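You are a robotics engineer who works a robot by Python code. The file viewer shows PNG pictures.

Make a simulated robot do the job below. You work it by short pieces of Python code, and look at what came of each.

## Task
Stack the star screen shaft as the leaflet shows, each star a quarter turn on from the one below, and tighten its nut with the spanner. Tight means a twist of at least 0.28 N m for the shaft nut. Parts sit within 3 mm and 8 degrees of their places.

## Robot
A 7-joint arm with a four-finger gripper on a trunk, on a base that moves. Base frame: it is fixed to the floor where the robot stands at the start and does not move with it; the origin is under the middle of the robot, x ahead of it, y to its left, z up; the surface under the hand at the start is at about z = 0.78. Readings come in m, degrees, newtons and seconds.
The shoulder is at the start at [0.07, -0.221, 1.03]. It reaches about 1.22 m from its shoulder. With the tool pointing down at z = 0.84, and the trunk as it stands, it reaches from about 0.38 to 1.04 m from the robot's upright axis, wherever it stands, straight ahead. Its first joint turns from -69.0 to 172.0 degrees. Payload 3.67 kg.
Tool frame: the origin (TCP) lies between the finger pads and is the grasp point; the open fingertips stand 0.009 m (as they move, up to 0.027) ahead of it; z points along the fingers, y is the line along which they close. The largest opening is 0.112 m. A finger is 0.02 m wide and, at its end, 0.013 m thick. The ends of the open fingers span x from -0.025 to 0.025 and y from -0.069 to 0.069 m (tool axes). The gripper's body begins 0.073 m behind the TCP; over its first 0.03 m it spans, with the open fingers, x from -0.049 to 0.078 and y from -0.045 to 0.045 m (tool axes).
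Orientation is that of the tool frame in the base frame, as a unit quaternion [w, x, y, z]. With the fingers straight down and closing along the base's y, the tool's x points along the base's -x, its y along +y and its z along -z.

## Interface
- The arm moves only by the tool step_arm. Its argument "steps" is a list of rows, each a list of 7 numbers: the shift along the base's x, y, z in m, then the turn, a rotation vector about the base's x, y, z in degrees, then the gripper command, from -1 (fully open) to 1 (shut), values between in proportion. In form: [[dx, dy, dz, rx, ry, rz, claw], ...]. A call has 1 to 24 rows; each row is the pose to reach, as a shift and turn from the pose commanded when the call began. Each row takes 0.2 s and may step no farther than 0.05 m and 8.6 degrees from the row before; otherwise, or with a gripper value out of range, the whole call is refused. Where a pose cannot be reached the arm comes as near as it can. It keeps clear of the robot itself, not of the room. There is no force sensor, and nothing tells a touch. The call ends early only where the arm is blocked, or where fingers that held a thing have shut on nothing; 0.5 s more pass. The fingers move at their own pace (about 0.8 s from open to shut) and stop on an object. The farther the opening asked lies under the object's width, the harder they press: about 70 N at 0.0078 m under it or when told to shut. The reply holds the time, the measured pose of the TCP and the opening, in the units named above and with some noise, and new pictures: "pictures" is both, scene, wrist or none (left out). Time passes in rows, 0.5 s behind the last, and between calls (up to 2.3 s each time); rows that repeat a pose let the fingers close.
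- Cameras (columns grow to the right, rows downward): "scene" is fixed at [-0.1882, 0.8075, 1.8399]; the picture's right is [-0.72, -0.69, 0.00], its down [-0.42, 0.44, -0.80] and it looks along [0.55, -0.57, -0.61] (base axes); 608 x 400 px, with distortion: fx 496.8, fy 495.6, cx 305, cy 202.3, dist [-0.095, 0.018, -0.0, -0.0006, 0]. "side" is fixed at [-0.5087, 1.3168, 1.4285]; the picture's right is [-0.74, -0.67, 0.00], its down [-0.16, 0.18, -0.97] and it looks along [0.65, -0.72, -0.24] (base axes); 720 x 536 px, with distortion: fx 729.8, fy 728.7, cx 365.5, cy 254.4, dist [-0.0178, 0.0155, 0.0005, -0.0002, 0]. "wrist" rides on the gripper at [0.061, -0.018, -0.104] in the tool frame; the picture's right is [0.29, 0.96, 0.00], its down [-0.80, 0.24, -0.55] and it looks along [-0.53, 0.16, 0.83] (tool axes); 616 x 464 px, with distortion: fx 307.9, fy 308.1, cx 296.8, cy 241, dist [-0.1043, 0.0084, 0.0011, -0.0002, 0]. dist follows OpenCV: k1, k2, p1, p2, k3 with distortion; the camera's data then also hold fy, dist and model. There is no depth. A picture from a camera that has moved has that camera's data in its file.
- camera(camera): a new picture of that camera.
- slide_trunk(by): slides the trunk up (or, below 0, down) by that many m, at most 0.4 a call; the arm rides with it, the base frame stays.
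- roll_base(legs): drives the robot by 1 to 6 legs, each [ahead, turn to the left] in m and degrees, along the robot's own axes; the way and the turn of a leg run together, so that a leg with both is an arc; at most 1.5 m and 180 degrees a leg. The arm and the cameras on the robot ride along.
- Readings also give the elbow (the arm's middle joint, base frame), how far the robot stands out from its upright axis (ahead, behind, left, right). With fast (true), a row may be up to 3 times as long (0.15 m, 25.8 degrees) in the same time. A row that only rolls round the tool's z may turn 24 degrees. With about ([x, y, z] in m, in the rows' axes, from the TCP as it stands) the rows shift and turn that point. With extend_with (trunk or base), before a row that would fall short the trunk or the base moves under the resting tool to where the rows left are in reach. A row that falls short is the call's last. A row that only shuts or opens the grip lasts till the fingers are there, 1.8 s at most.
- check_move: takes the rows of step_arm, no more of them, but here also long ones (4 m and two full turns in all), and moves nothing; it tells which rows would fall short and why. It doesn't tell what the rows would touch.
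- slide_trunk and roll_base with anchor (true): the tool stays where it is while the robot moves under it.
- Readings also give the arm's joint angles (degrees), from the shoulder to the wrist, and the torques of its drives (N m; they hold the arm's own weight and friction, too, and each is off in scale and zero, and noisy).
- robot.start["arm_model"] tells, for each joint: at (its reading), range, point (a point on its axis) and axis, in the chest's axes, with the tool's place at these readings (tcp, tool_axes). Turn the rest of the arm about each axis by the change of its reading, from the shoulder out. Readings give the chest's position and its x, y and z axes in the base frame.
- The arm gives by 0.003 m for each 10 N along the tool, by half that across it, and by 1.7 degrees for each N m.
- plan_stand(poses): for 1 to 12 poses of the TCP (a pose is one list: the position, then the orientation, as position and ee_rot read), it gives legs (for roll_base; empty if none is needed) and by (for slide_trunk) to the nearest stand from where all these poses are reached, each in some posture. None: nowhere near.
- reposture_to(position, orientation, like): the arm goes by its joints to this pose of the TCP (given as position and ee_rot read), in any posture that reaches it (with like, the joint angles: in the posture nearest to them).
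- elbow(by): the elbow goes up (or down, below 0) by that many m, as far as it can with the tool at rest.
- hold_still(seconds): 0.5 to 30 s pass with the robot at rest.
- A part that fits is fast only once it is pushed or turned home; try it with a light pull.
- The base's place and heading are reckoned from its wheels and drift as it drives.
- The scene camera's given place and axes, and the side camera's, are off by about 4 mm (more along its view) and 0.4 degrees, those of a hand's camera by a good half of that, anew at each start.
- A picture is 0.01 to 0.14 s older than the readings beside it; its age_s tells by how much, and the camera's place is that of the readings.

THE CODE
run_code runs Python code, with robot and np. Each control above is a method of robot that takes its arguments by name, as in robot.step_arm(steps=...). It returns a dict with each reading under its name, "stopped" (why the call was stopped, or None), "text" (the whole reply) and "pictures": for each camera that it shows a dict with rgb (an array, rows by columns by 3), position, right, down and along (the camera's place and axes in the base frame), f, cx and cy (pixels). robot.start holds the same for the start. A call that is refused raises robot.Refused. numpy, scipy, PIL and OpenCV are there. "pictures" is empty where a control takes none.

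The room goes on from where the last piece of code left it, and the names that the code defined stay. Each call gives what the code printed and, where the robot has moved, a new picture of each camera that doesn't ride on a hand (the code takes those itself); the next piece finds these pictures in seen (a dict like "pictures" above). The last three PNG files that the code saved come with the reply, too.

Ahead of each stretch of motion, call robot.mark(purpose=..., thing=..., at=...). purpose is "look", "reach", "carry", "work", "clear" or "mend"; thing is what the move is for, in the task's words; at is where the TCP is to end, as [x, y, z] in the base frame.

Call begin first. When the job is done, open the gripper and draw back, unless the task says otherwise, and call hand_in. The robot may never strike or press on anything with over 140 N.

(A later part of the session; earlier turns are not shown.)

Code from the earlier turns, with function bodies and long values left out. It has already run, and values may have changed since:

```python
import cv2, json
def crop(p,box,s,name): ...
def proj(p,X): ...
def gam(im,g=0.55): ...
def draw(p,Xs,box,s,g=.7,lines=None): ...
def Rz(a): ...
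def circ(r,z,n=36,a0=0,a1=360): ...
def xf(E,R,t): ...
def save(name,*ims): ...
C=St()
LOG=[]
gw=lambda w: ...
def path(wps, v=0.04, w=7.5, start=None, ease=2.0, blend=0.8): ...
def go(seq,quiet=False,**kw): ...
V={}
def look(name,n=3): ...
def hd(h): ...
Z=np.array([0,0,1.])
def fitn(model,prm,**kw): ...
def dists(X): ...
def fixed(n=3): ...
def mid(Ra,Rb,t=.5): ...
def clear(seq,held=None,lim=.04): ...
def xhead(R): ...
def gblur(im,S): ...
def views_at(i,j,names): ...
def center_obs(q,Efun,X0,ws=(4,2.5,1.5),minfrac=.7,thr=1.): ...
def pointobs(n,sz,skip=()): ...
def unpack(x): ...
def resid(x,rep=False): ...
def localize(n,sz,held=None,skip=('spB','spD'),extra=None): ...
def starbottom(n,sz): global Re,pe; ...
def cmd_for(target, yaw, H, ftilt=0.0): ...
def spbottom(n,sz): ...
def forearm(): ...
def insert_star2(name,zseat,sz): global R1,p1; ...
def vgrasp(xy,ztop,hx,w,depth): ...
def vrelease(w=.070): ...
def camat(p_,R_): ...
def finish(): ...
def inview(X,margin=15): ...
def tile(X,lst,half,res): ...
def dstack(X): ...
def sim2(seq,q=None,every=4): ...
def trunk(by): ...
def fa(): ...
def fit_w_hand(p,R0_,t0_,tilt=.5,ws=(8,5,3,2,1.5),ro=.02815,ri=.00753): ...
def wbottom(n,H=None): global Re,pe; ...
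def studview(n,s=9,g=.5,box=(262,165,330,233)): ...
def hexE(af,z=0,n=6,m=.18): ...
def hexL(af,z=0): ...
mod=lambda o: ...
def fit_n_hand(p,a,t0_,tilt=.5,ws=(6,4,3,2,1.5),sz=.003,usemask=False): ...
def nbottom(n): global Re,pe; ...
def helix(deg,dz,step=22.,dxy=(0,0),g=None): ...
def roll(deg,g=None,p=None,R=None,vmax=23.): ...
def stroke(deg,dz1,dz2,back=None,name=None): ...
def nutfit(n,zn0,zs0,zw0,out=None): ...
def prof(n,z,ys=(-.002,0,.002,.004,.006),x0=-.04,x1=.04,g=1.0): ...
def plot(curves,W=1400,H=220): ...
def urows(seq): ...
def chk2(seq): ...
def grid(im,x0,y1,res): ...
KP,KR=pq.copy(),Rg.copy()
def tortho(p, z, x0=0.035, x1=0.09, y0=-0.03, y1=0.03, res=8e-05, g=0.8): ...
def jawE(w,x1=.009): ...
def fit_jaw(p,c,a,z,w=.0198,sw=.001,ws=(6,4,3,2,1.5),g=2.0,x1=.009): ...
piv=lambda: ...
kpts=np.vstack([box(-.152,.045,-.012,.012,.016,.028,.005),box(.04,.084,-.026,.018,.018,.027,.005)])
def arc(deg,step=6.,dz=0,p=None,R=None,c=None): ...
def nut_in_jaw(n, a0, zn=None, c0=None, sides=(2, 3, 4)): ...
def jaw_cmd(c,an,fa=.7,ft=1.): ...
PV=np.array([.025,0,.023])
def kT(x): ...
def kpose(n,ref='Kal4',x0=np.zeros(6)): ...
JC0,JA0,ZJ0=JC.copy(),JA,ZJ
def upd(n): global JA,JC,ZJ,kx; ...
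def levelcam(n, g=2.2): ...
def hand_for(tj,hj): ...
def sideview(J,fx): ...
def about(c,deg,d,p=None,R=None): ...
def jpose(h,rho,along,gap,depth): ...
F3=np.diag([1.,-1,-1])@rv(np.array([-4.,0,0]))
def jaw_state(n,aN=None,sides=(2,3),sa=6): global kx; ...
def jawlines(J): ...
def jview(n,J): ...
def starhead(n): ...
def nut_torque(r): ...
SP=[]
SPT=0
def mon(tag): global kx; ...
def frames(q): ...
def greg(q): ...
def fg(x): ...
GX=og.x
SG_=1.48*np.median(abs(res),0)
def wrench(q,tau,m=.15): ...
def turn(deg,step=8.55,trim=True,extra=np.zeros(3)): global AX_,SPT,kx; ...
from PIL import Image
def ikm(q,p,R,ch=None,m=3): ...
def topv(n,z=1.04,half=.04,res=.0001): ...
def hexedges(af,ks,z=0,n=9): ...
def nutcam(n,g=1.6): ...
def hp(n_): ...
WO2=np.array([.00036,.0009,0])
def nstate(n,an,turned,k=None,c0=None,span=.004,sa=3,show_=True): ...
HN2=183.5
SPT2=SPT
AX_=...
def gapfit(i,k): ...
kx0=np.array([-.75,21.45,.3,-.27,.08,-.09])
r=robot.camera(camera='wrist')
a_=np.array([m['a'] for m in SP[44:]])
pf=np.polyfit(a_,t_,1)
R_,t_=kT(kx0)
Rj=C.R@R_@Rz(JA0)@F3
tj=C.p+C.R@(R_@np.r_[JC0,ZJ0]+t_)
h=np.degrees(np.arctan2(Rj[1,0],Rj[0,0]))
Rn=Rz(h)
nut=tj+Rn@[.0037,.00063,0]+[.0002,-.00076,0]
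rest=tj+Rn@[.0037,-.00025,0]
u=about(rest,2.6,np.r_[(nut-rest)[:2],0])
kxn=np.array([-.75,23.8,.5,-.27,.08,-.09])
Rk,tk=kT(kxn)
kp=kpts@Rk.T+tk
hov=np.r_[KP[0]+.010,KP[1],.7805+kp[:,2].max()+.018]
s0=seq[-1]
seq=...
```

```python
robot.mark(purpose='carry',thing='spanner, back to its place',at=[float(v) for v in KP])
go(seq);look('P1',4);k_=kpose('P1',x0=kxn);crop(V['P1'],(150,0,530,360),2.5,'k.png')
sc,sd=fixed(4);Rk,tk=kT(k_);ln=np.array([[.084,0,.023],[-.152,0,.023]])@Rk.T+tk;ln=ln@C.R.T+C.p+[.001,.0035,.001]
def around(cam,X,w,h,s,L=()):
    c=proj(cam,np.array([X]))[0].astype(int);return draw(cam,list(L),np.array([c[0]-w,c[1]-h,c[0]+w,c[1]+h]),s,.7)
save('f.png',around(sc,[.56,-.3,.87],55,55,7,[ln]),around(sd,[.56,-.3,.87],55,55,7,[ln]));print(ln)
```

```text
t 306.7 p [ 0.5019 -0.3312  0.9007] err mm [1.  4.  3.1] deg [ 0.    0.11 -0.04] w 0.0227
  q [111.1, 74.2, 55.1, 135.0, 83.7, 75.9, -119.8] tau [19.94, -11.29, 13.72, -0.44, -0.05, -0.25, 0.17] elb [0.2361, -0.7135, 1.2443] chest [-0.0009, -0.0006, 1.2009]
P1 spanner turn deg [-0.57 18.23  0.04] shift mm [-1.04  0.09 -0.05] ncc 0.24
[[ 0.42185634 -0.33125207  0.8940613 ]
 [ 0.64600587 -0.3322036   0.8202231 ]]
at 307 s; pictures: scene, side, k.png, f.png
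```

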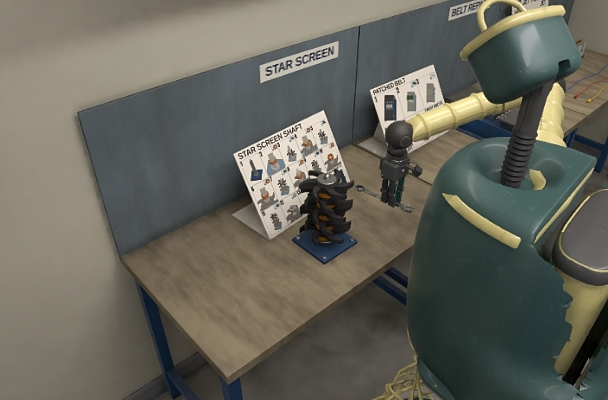

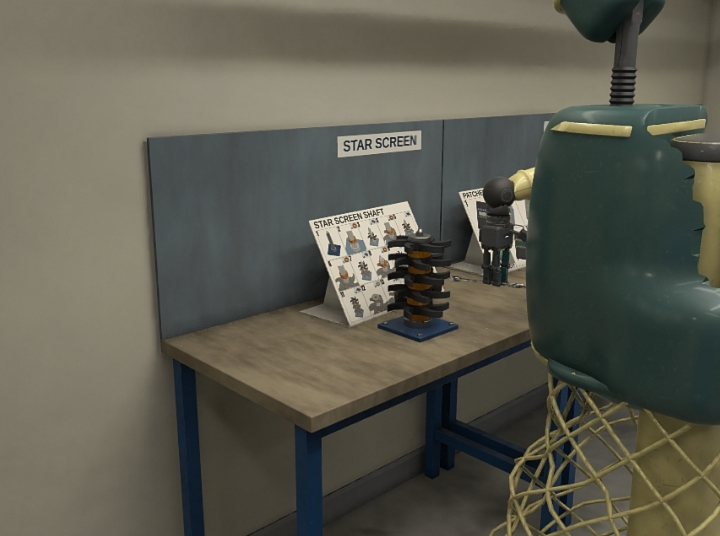

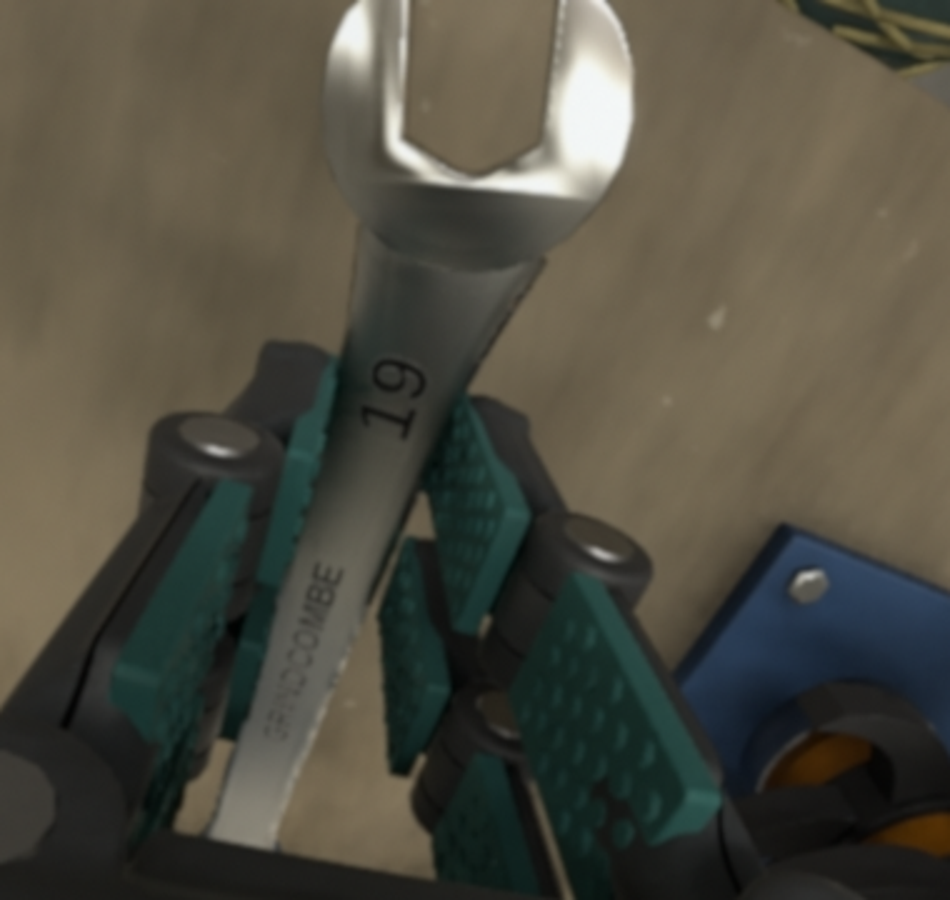

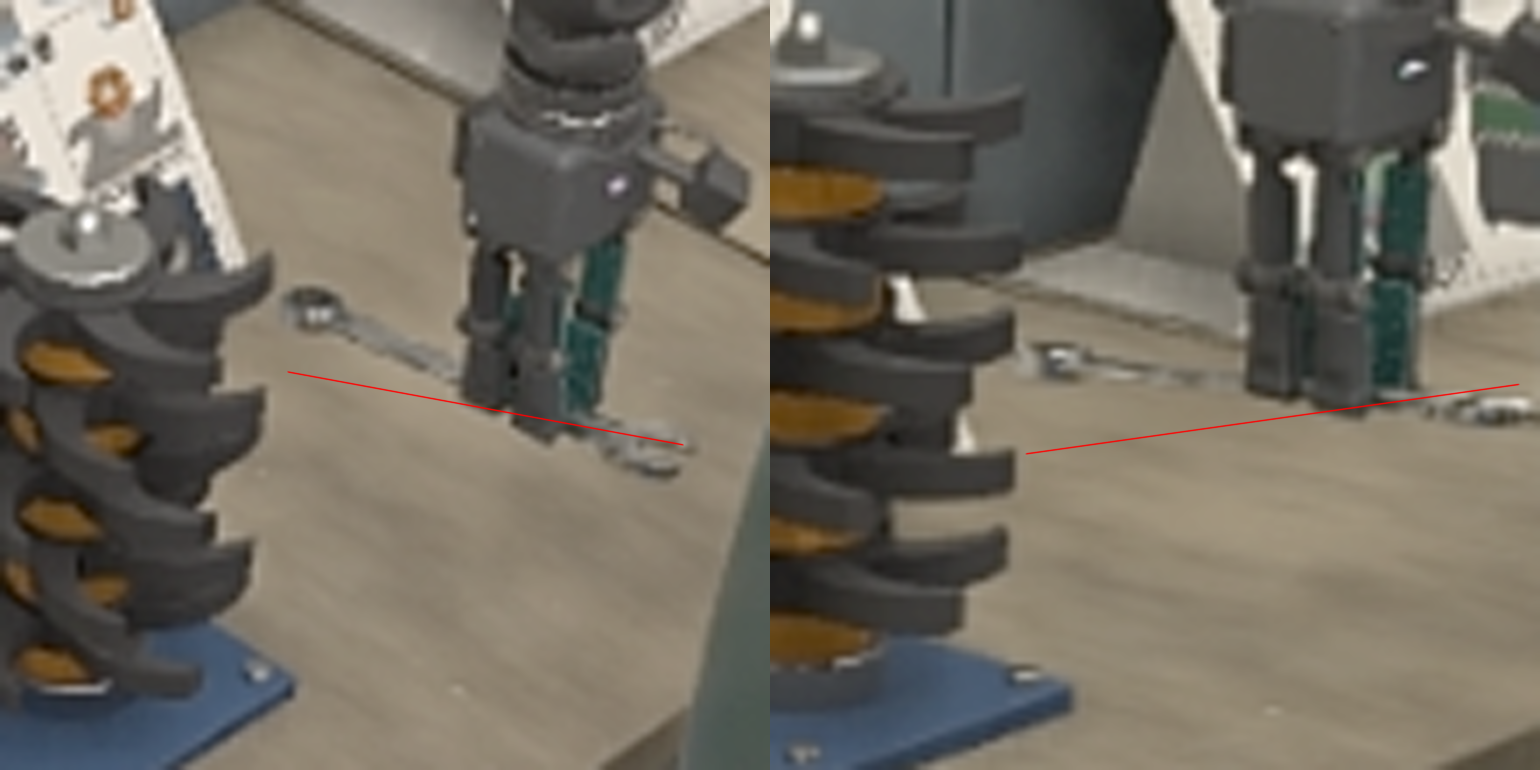

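```python
k_=kpose('P1',x0=np.array([-.3,6,.3,-.2,0,0]));k2=kpose('P1',x0=np.array([-.3,6,.3,1.5,0,0]));k3=kpose('Kg',x0=np.zeros(6))
Rk,tk=kT(k_);ln=np.array([[.084,0,.023],[-.152,0,.023]])@Rk.T+tk;ln=ln@C.R.T+C.p+[.001,.0035,.002]
save('f.png',around(sc,[.56,-.3,.87],55,55,7,[ln]),around(sd,[.56,-.3,.87],55,55,7,[ln]));print(ln)
save('k.png',*[np.array(Image.fromarray(V[n]['rgb']).crop((200,0,450,360)).resize((625,900),Image.BICUBIC)) for n in ('Kg','Kal4','P1')])
print(V['Kg']['tp'],V['Kg']['cp'],V['Kpre']['w'],V['Kpre']['tp'],V['Kpre']['cp'])
for l in LOG:
    if abs(l[1][1]+.335)<.01 and abs(l[1][0]-.495)<.02: print(l[1].round(4),l[0]['position'],l[0]['chest position'],l[0]['joint angles'],l[0]['joint torques'],l[0]['gripper_width'])
```

```text
P1 spanner turn deg [-0.55 13.76  0.61] shift mm [-1.08  0.07 -0.02] ncc 0.26
P1 spanner turn deg [-1.19 10.19  0.78] shift mm [ 2.09 -0.25 -0.2 ] ncc 0.69
Kg spanner turn deg [ 0.14 -0.84  0.01] shift mm [ 0.08 -0.02 -0.03] ncc 0.95
[[ 0.42063329 -0.33066326  0.89060587]
 [ 0.64983473 -0.33406719  0.83447108]]
[ 0.4908 -0.3329  0.8076] [ 0.4908538 -0.3352077  0.8086   ] 0.0352 [ 0.4848 -0.3278  0.8424] [ 0.485      -0.3316      0.84307764]
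[ 0.485  -0.3316  0.8431] [0.4848, -0.3278, 0.8424] [-0.0007, -0.0007, 1.204] [97.3, 74.7, 61.4, 135.2, 75.6, 73.9, -117.0] [20.54, -3.62, 12.29, 3.02, 0.22, -0.32, 0.25] 0.0352
[ 0.4909 -0.3352  0.8086] [0.4908, -0.3329, 0.8076] [-0.0005, -0.0006, 1.204] [95.1, 73.4, 59.3, 132.8, 72.8, 70.5, -117.5] [20.72, -4.59, 11.89, 3.18, 0.05, -0.15, 0.07] 0.0227
[ 0.5046 -0.3258  0.9025] [0.5028, -0.3234, 0.9045] [0.0003, -0.0004, 1.2005] [103.9, 74.3, 64.0, 135.1, 83.7, 78.5, -119.4] [18.91, -6.61, 14.11, 0.06, -0.16, -0.44, 0.0] 0.0227
[ 0.5009 -0.3352  0.8976] [0.5019, -0.3312, 0.9007] [-0.0009, -0.0006, 1.2009] [111.1, 74.2, 55.1, 135.0, 83.7, 75.9, -119.8] [19.94, -11.29, 13.72, -0.44, -0.05, -0.25, 0.17] 0.0227
at 307 s; pictures: f.png, k.png
```

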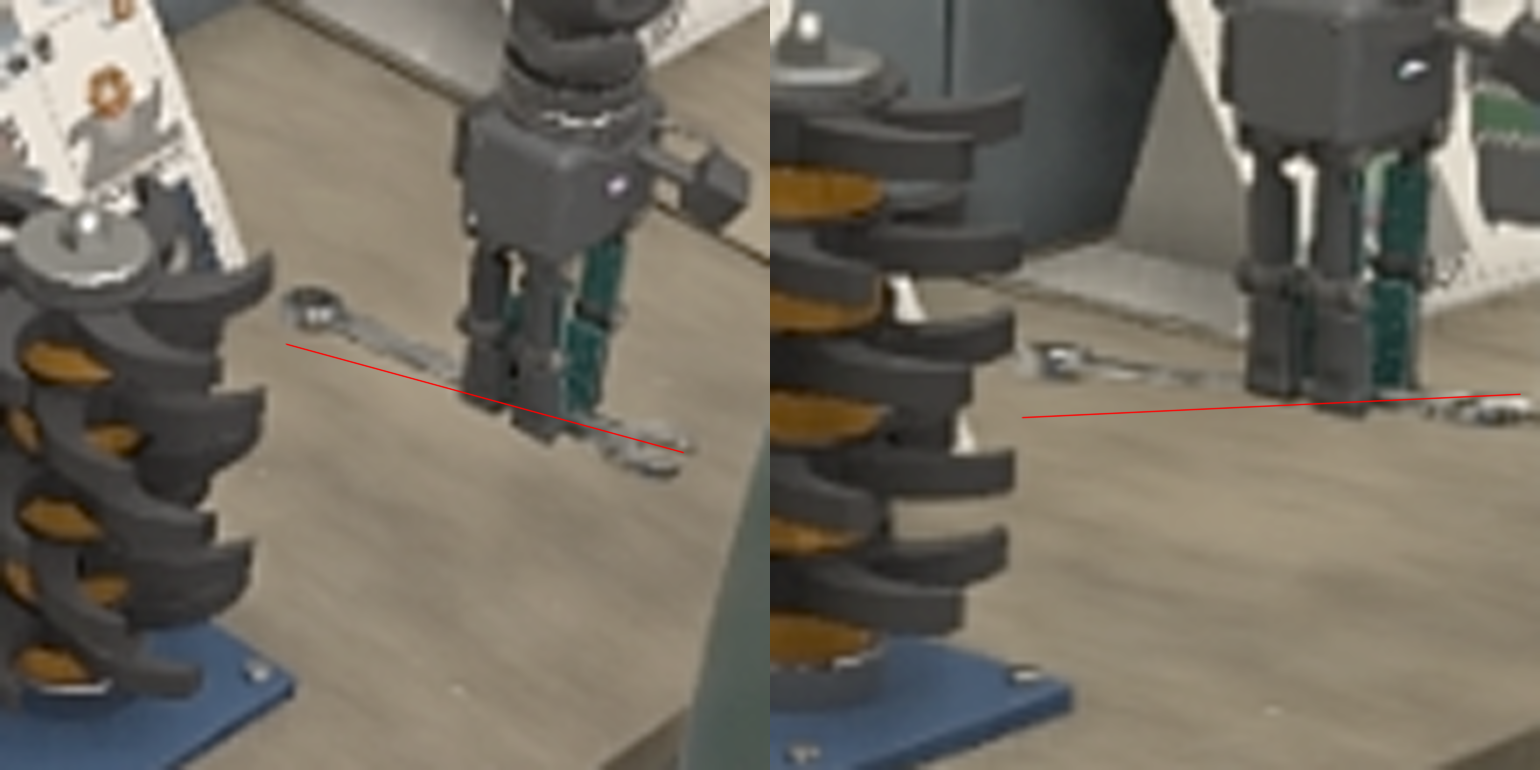

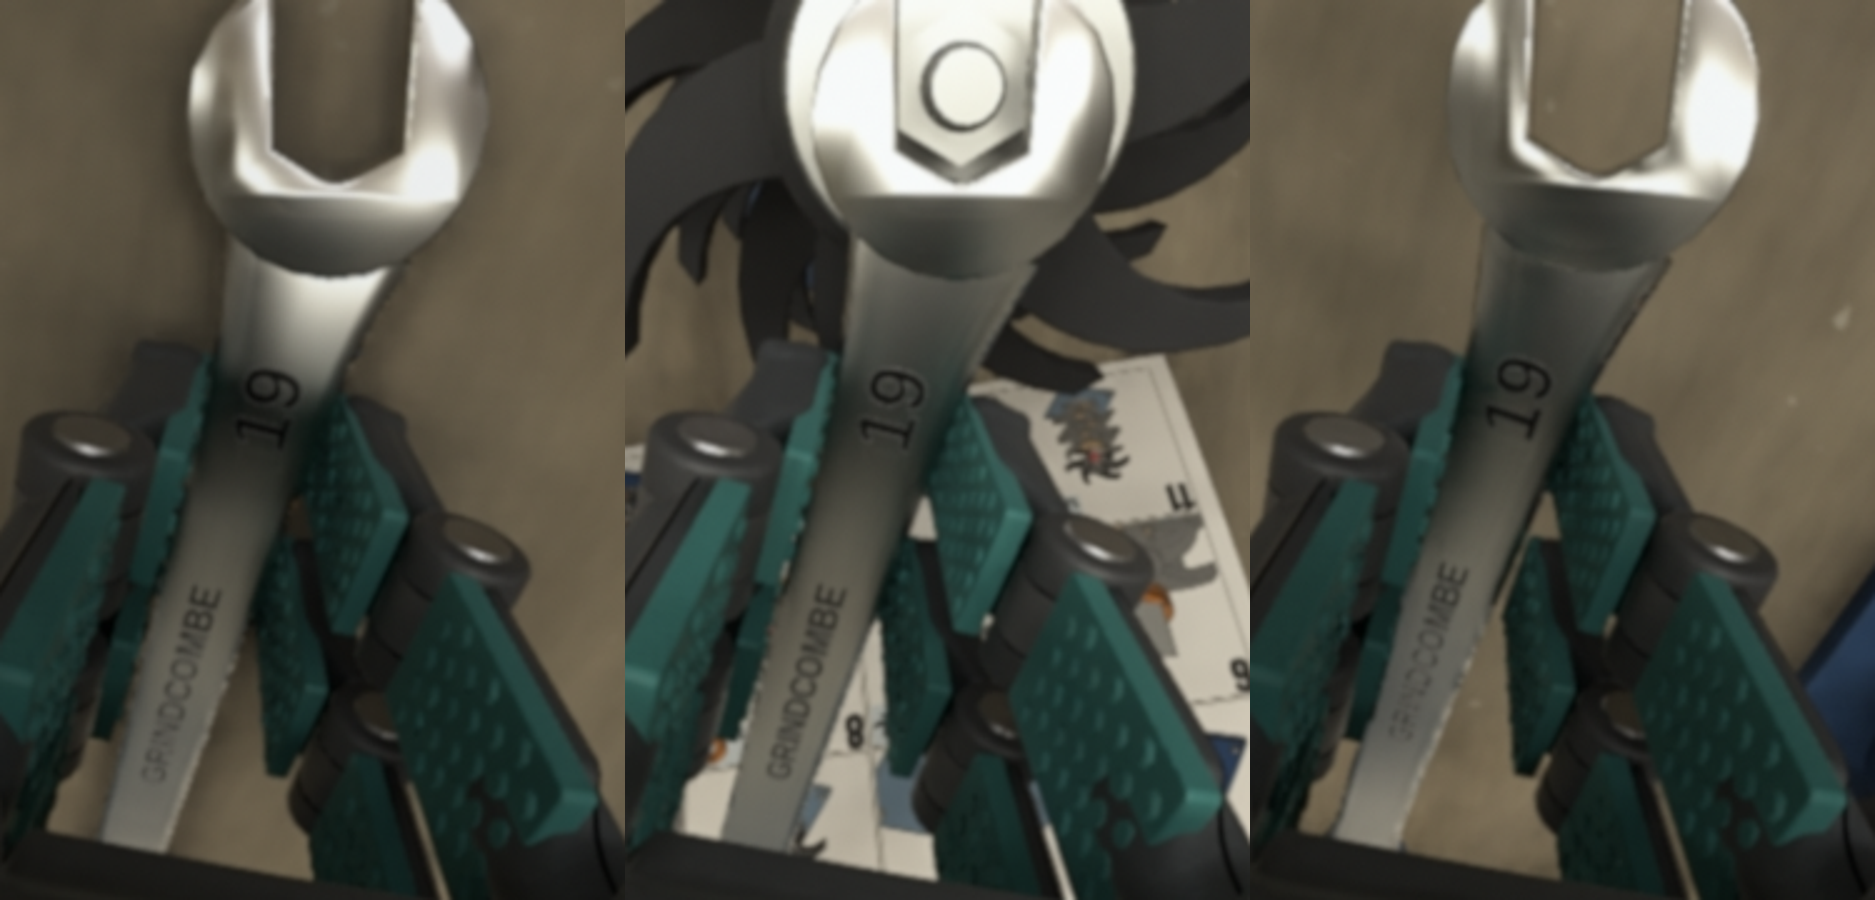

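```python
xy=np.array([KP[0]+.002,KP[1]-.001])
seq=[(np.r_[xy+[dx,0],z],KR,1.) for dx,z in ((.006,.884),(.004,.864),(.0025,.846),(.0018,.833),(.001,.823),(.0004,.815),(0,.8095),(0,.8065))]
go(seq);look('P2',4);k2=kpose('P2',x0=np.array([0,0,0,2.,0,0]))
save('k.png',*[np.array(Image.fromarray(V[n]['rgb']).crop((200,0,450,360)).resize((625,900),Image.BICUBIC)) for n in ('Kg','P2')])
print(wrench(np.array(C.last['joint angles']),np.array(C.last['joint torques'])))
```

```text
t 308.4 p [ 0.4943 -0.3319  0.8097] err mm [1.4 4.3 3.2] deg [-0.23 -0.23 -0.39] w 0.0227
  q [102.7, 71.9, 51.3, 132.9, 73.8, 68.3, -116.5] tau [18.41, -6.59, 11.36, 2.93, 0.41, -0.85, 0.08] elb [0.2566, -0.7065, 1.2215] chest [-0.001, -0.0005, 1.2004]
P2 spanner turn deg [-0.81  5.35 -0.01] shift mm [ 2.31 -0.34 -0.18] ncc 0.72
(array([-1.83554784,  1.82531033, -4.18999026, -0.14355346]), array([0.68247172, 0.81121258, 1.39885111, 0.10807271]))
at 308 s; pictures: scene, side, k.png
```

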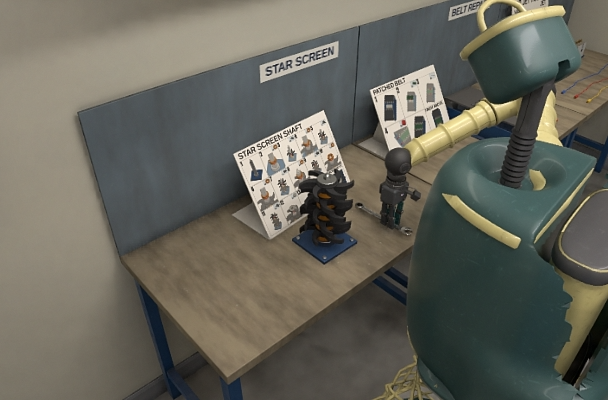

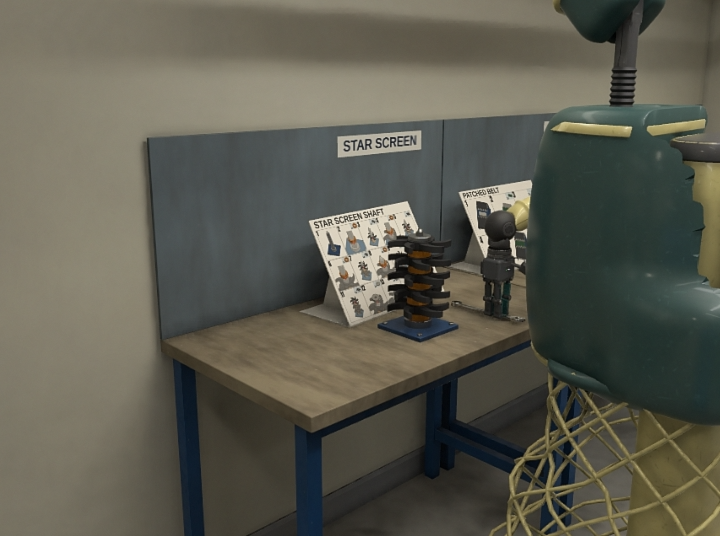

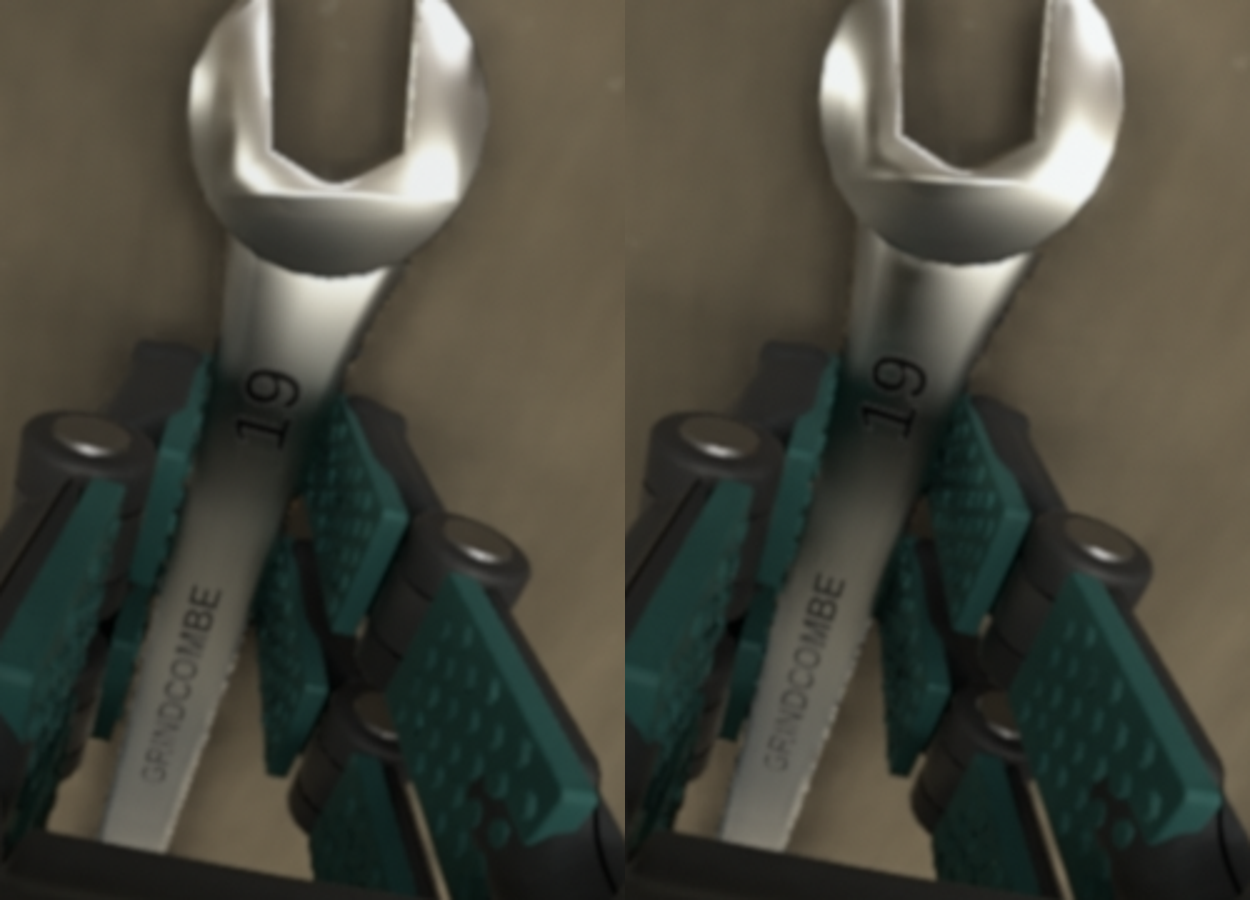

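```python
p0=C.p-.0016*Z;END=np.array([.55,-.232,1.15])
s1=[(p0,KR,1.),(p0,KR,gw(.036))]
s2=path([(p0+[0,0,.03],None,gw(.05),.02),([.505,-.315,1.0],None,-1.),([.52,-.285,1.09],None,-1.),(END,None,-1.,.03)],start=s1[-1])
clear(s2);chk2(s1+s2);sim2(s2)
go(s1[:1])
robot.mark(purpose='clear',thing='spanner',at=[float(v) for v in END])
go(s1[1:]+s2);p=look('end',8);crop(p,(0,0,616,464),2,'k.png')
```

```text
13 {('fing', 'table'): (0.0005, 0)}
every row is in reach
3 [ 0.497 -0.328  0.896] [ 110.   74.   55.  135.   82.   75. -119.] elb [ 0.24 -0.71  1.25] sw 78 d_stack 0.164
7 [ 0.513 -0.3    1.046] [ 121.   71.   64.  135.  100.   86. -118.] elb [ 0.25 -0.7   1.3 ] sw 83 d_stack 0.203
11 [ 0.547 -0.238  1.144] [ 126.   60.   70.  128.  110.   89. -115.] elb [ 0.31 -0.66  1.36] sw 81 d_stack 0.304
12 [ 0.55  -0.232  1.15 ] [ 126.   60.   70.  128.  111.   89. -115.] elb [ 0.32 -0.65  1.37] sw 80 d_stack 0.349
t 308.7 p [ 0.4944 -0.3318  0.8096] err mm [1.5 4.4 4.7] deg [-0.23 -0.11 -0.27] w 0.0227
  q [102.7, 71.8, 51.3, 132.8, 73.9, 68.3, -116.6] tau [17.2, -5.75, 9.39, 1.99, -0.19, -0.38, -0.08] elb [0.2626, -0.7081, 1.2183] chest [-0.0011, -0.0003, 1.2004]
t 312.2 p [ 0.5509 -0.2299  1.1532] err mm [0.9 2.1 3.2] deg [ 0.11 -0.   -0.27] w 0.1103
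  q [126.2, 59.1, 70.8, 127.3, 111.8, 89.0, -114.5] tau [24.58, -15.35, 12.79, -7.26, 0.16, -0.29, 0.06] elb [0.3174, -0.6488, 1.3672] chest [-0.0009, -0.0003, 1.2005]
at 312 s; pictures: scene, side, k.png
```

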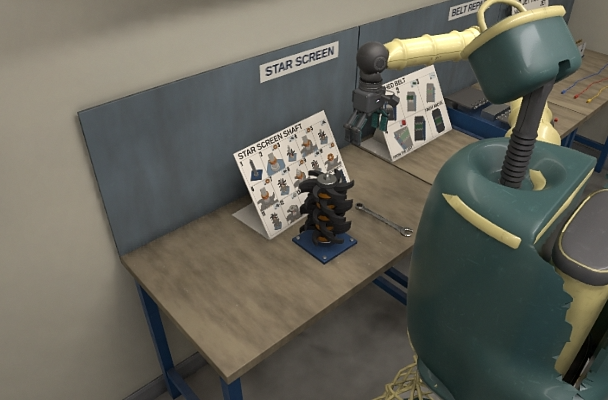

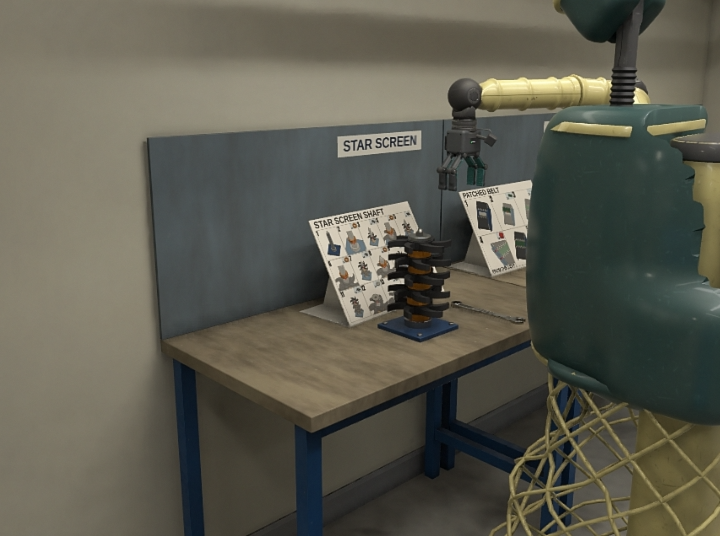

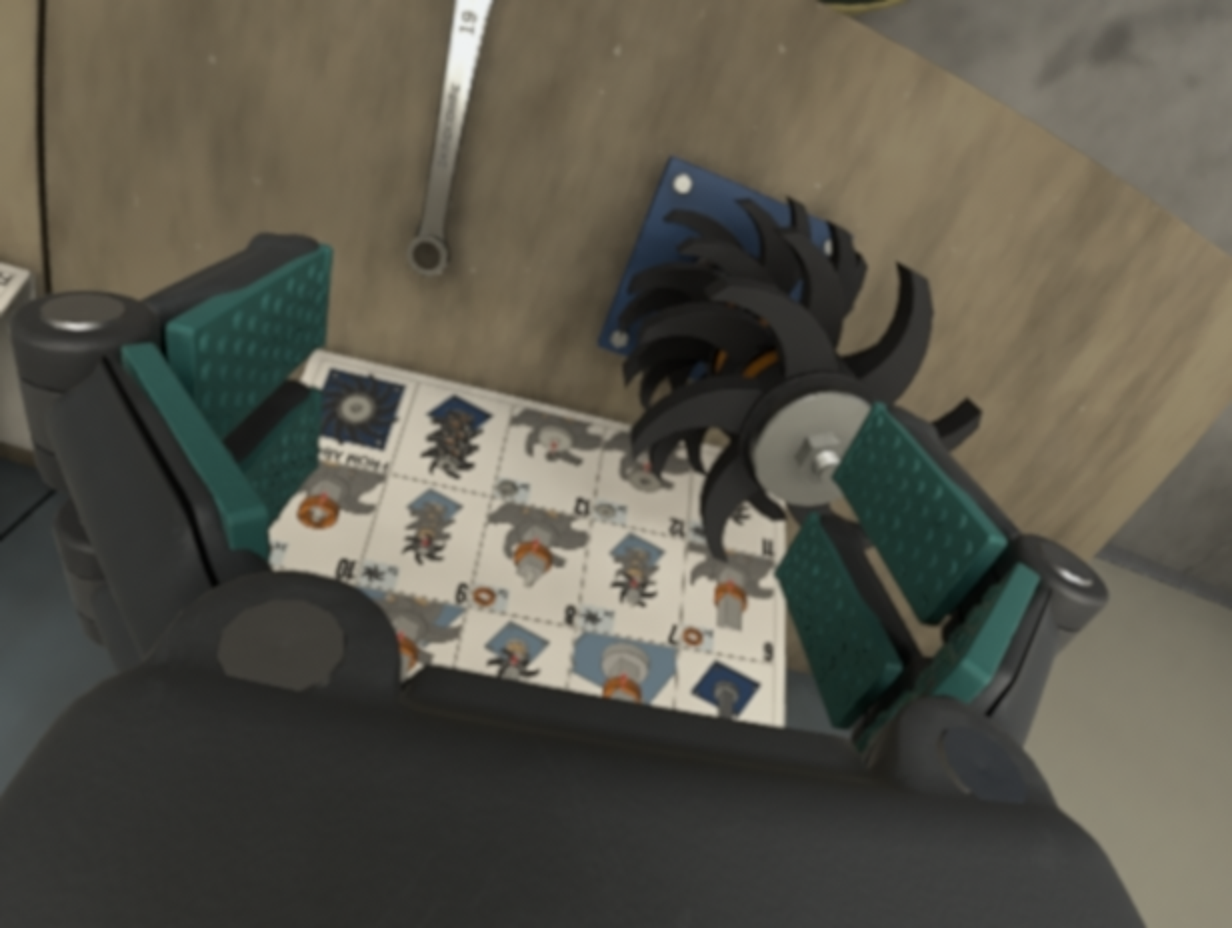

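```python
p=look('end',24);q=levelcam('end',1.6);c0=np.array([.5935,-.1155,1.0355])
hc=np.degrees(np.arctan2(*(q['position']-c0)[1::-1]));print(hc,proj(q,c0[None]))
q['mask']=cv2.dilate(((p['f32'][...,1]-p['f32'][...,0])>12).astype(np.uint8),np.ones((5,5)))>0
o=fitn(lambda o:[(q,xf(circ(.0281,0,90,hc+100,hc+260),np.eye(3),o['c'])),(q,xf(circ(.0281,0,90,hc-80,hc+100),np.eye(3),o['c']))],dict(c=(c0+WO2-.0092*Z,.002)),ws=(3,2,1.5),thr=1.)
c1=o['c']-WO2+.0092*Z;print(c1)
def nparts(c,a):
    ks=[k for k in range(6) if np.cos(np.radians(57.7+30+60*k-hc))>.15];L=hexL(.019);vs=sorted(set(ks)|set((k+1)%6 for k in ks))
    Ev=np.vstack([np.c_[L[k]-np.linspace(.002,.007,4)[:,None]*Z,np.tile(Z,(4,1))] for k in vs])
    return [xf(E,Rz(a),c) for E in (hexedges(.019,range(6)),hexedges(.019,ks,-.0092),Ev)]
for a0 in (52,57.7,63,70):
    o=fitn(lambda o:[(q,E) for E in nparts(o['c'],o['a'])],dict(c=(c1,[.0006,.0006,.0003]),a=(a0,10)),ws=(1.5,1.2,1,1),thr=.6)
    if a0==57.7: o1=o
uv=proj(q,c1[None])[0].astype(int);b=np.array([uv[0]-24,uv[1]-24,uv[0]+24,uv[1]+24])
q2=dict(q);q2['rgb']=np.clip((p['f32']-60)*2.6,0,255).astype(np.uint8)
save('n.png',draw(q2,[],b,15,1),draw(q2,[hexL(.019)@Rz(57.7).T+o1['c'],hexL(.019,-.0092)@Rz(57.7).T+o1['c']],b,15,1))
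sc,sd=fixed(8);b=(220,95,440,275)
save('cmp.png',*[gam(np.array(Image.fromarray(a).crop(b).resize((880,720),Image.BICUBIC)),.75) for a in (robot.start['pictures']['scene']['rgb'],sc['rgb'])])
save('sd.png',gam(np.array(Image.fromarray(sd['rgb']).crop((365,215,475,350)).resize((880,1080),Image.BICUBIC)),.6))
```

```text
-128.31644381473794 [[411.66725078 231.96901676]]
c=[ 0.59007 -0.11836  1.03179]
  pts ['43/90:0.22', '84/90:0.19']
[ 0.58971389 -0.11926358  1.04098662]
c=[ 0.59052 -0.11829  1.04109] a=57.27116
  pts ['34/54:0.20', '18/18:0.22', '12/12:0.12']
c=[ 0.59052 -0.11829  1.04109] a=57.32234
  pts ['34/54:0.20', '18/18:0.22', '12/12:0.11']
c=[ 0.59051 -0.11829  1.04109] a=57.37308
  pts ['34/54:0.20', '18/18:0.23', '12/12:0.11']
c=[ 0.59051 -0.11828  1.04109] a=57.38257
  pts ['34/54:0.20', '18/18:0.23', '12/12:0.10']
at 312 s; pictures: n.png, cmp.png, sd.png
```

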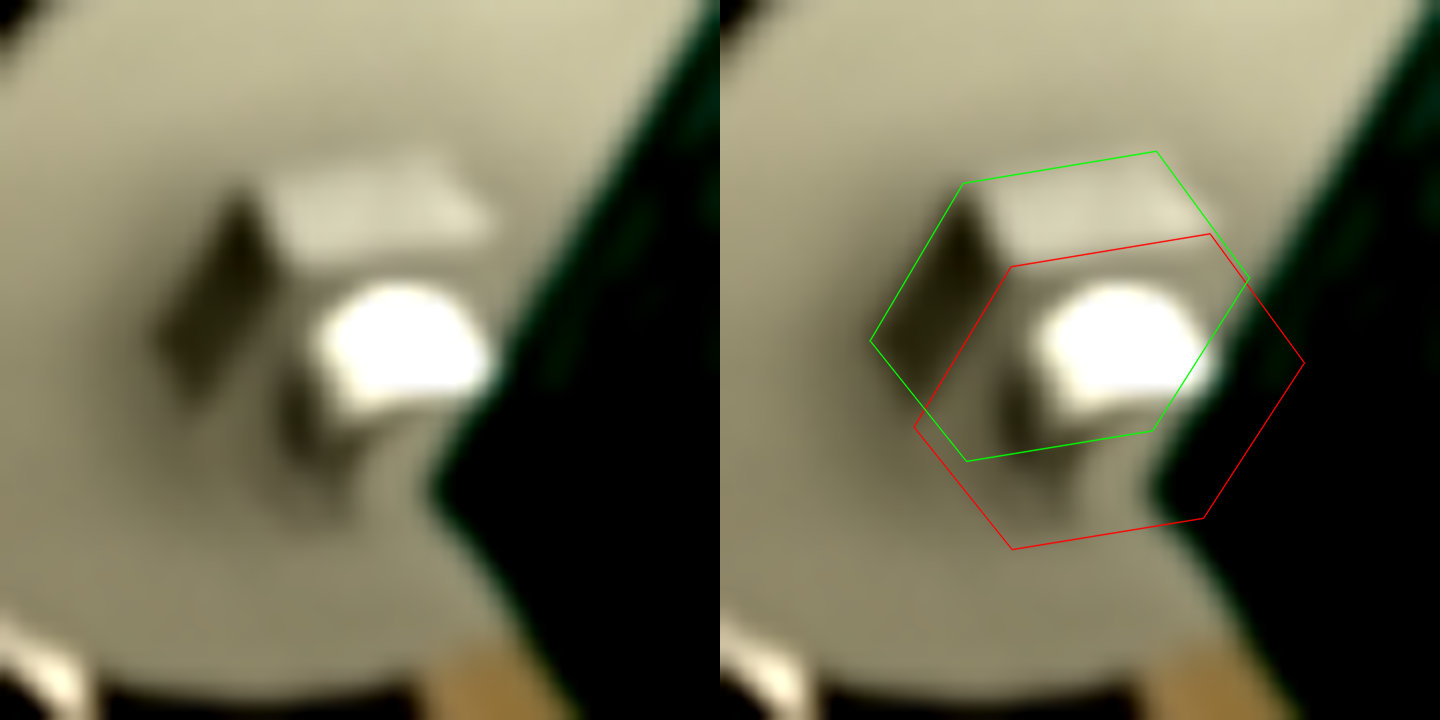

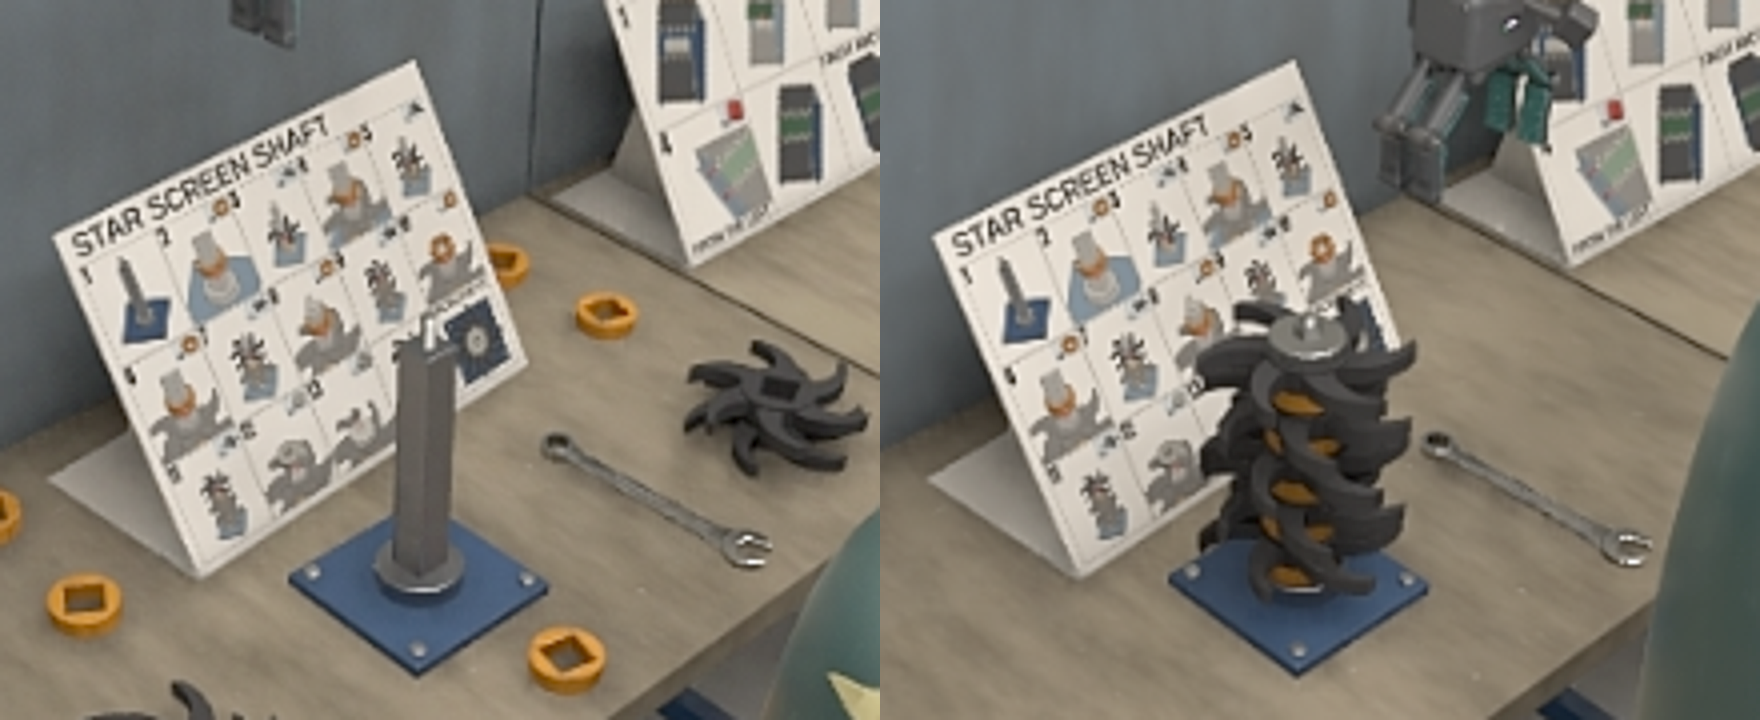

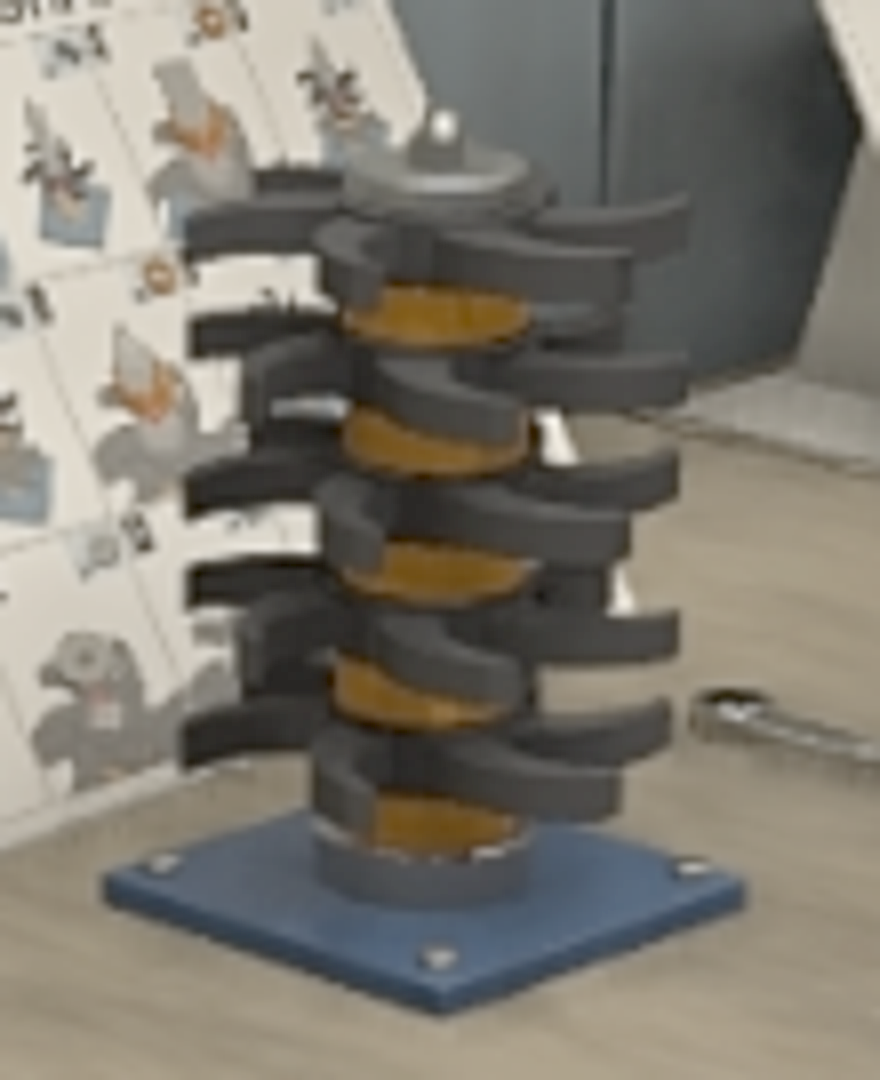

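Request:
hand_in()

```text
Handed in.
```

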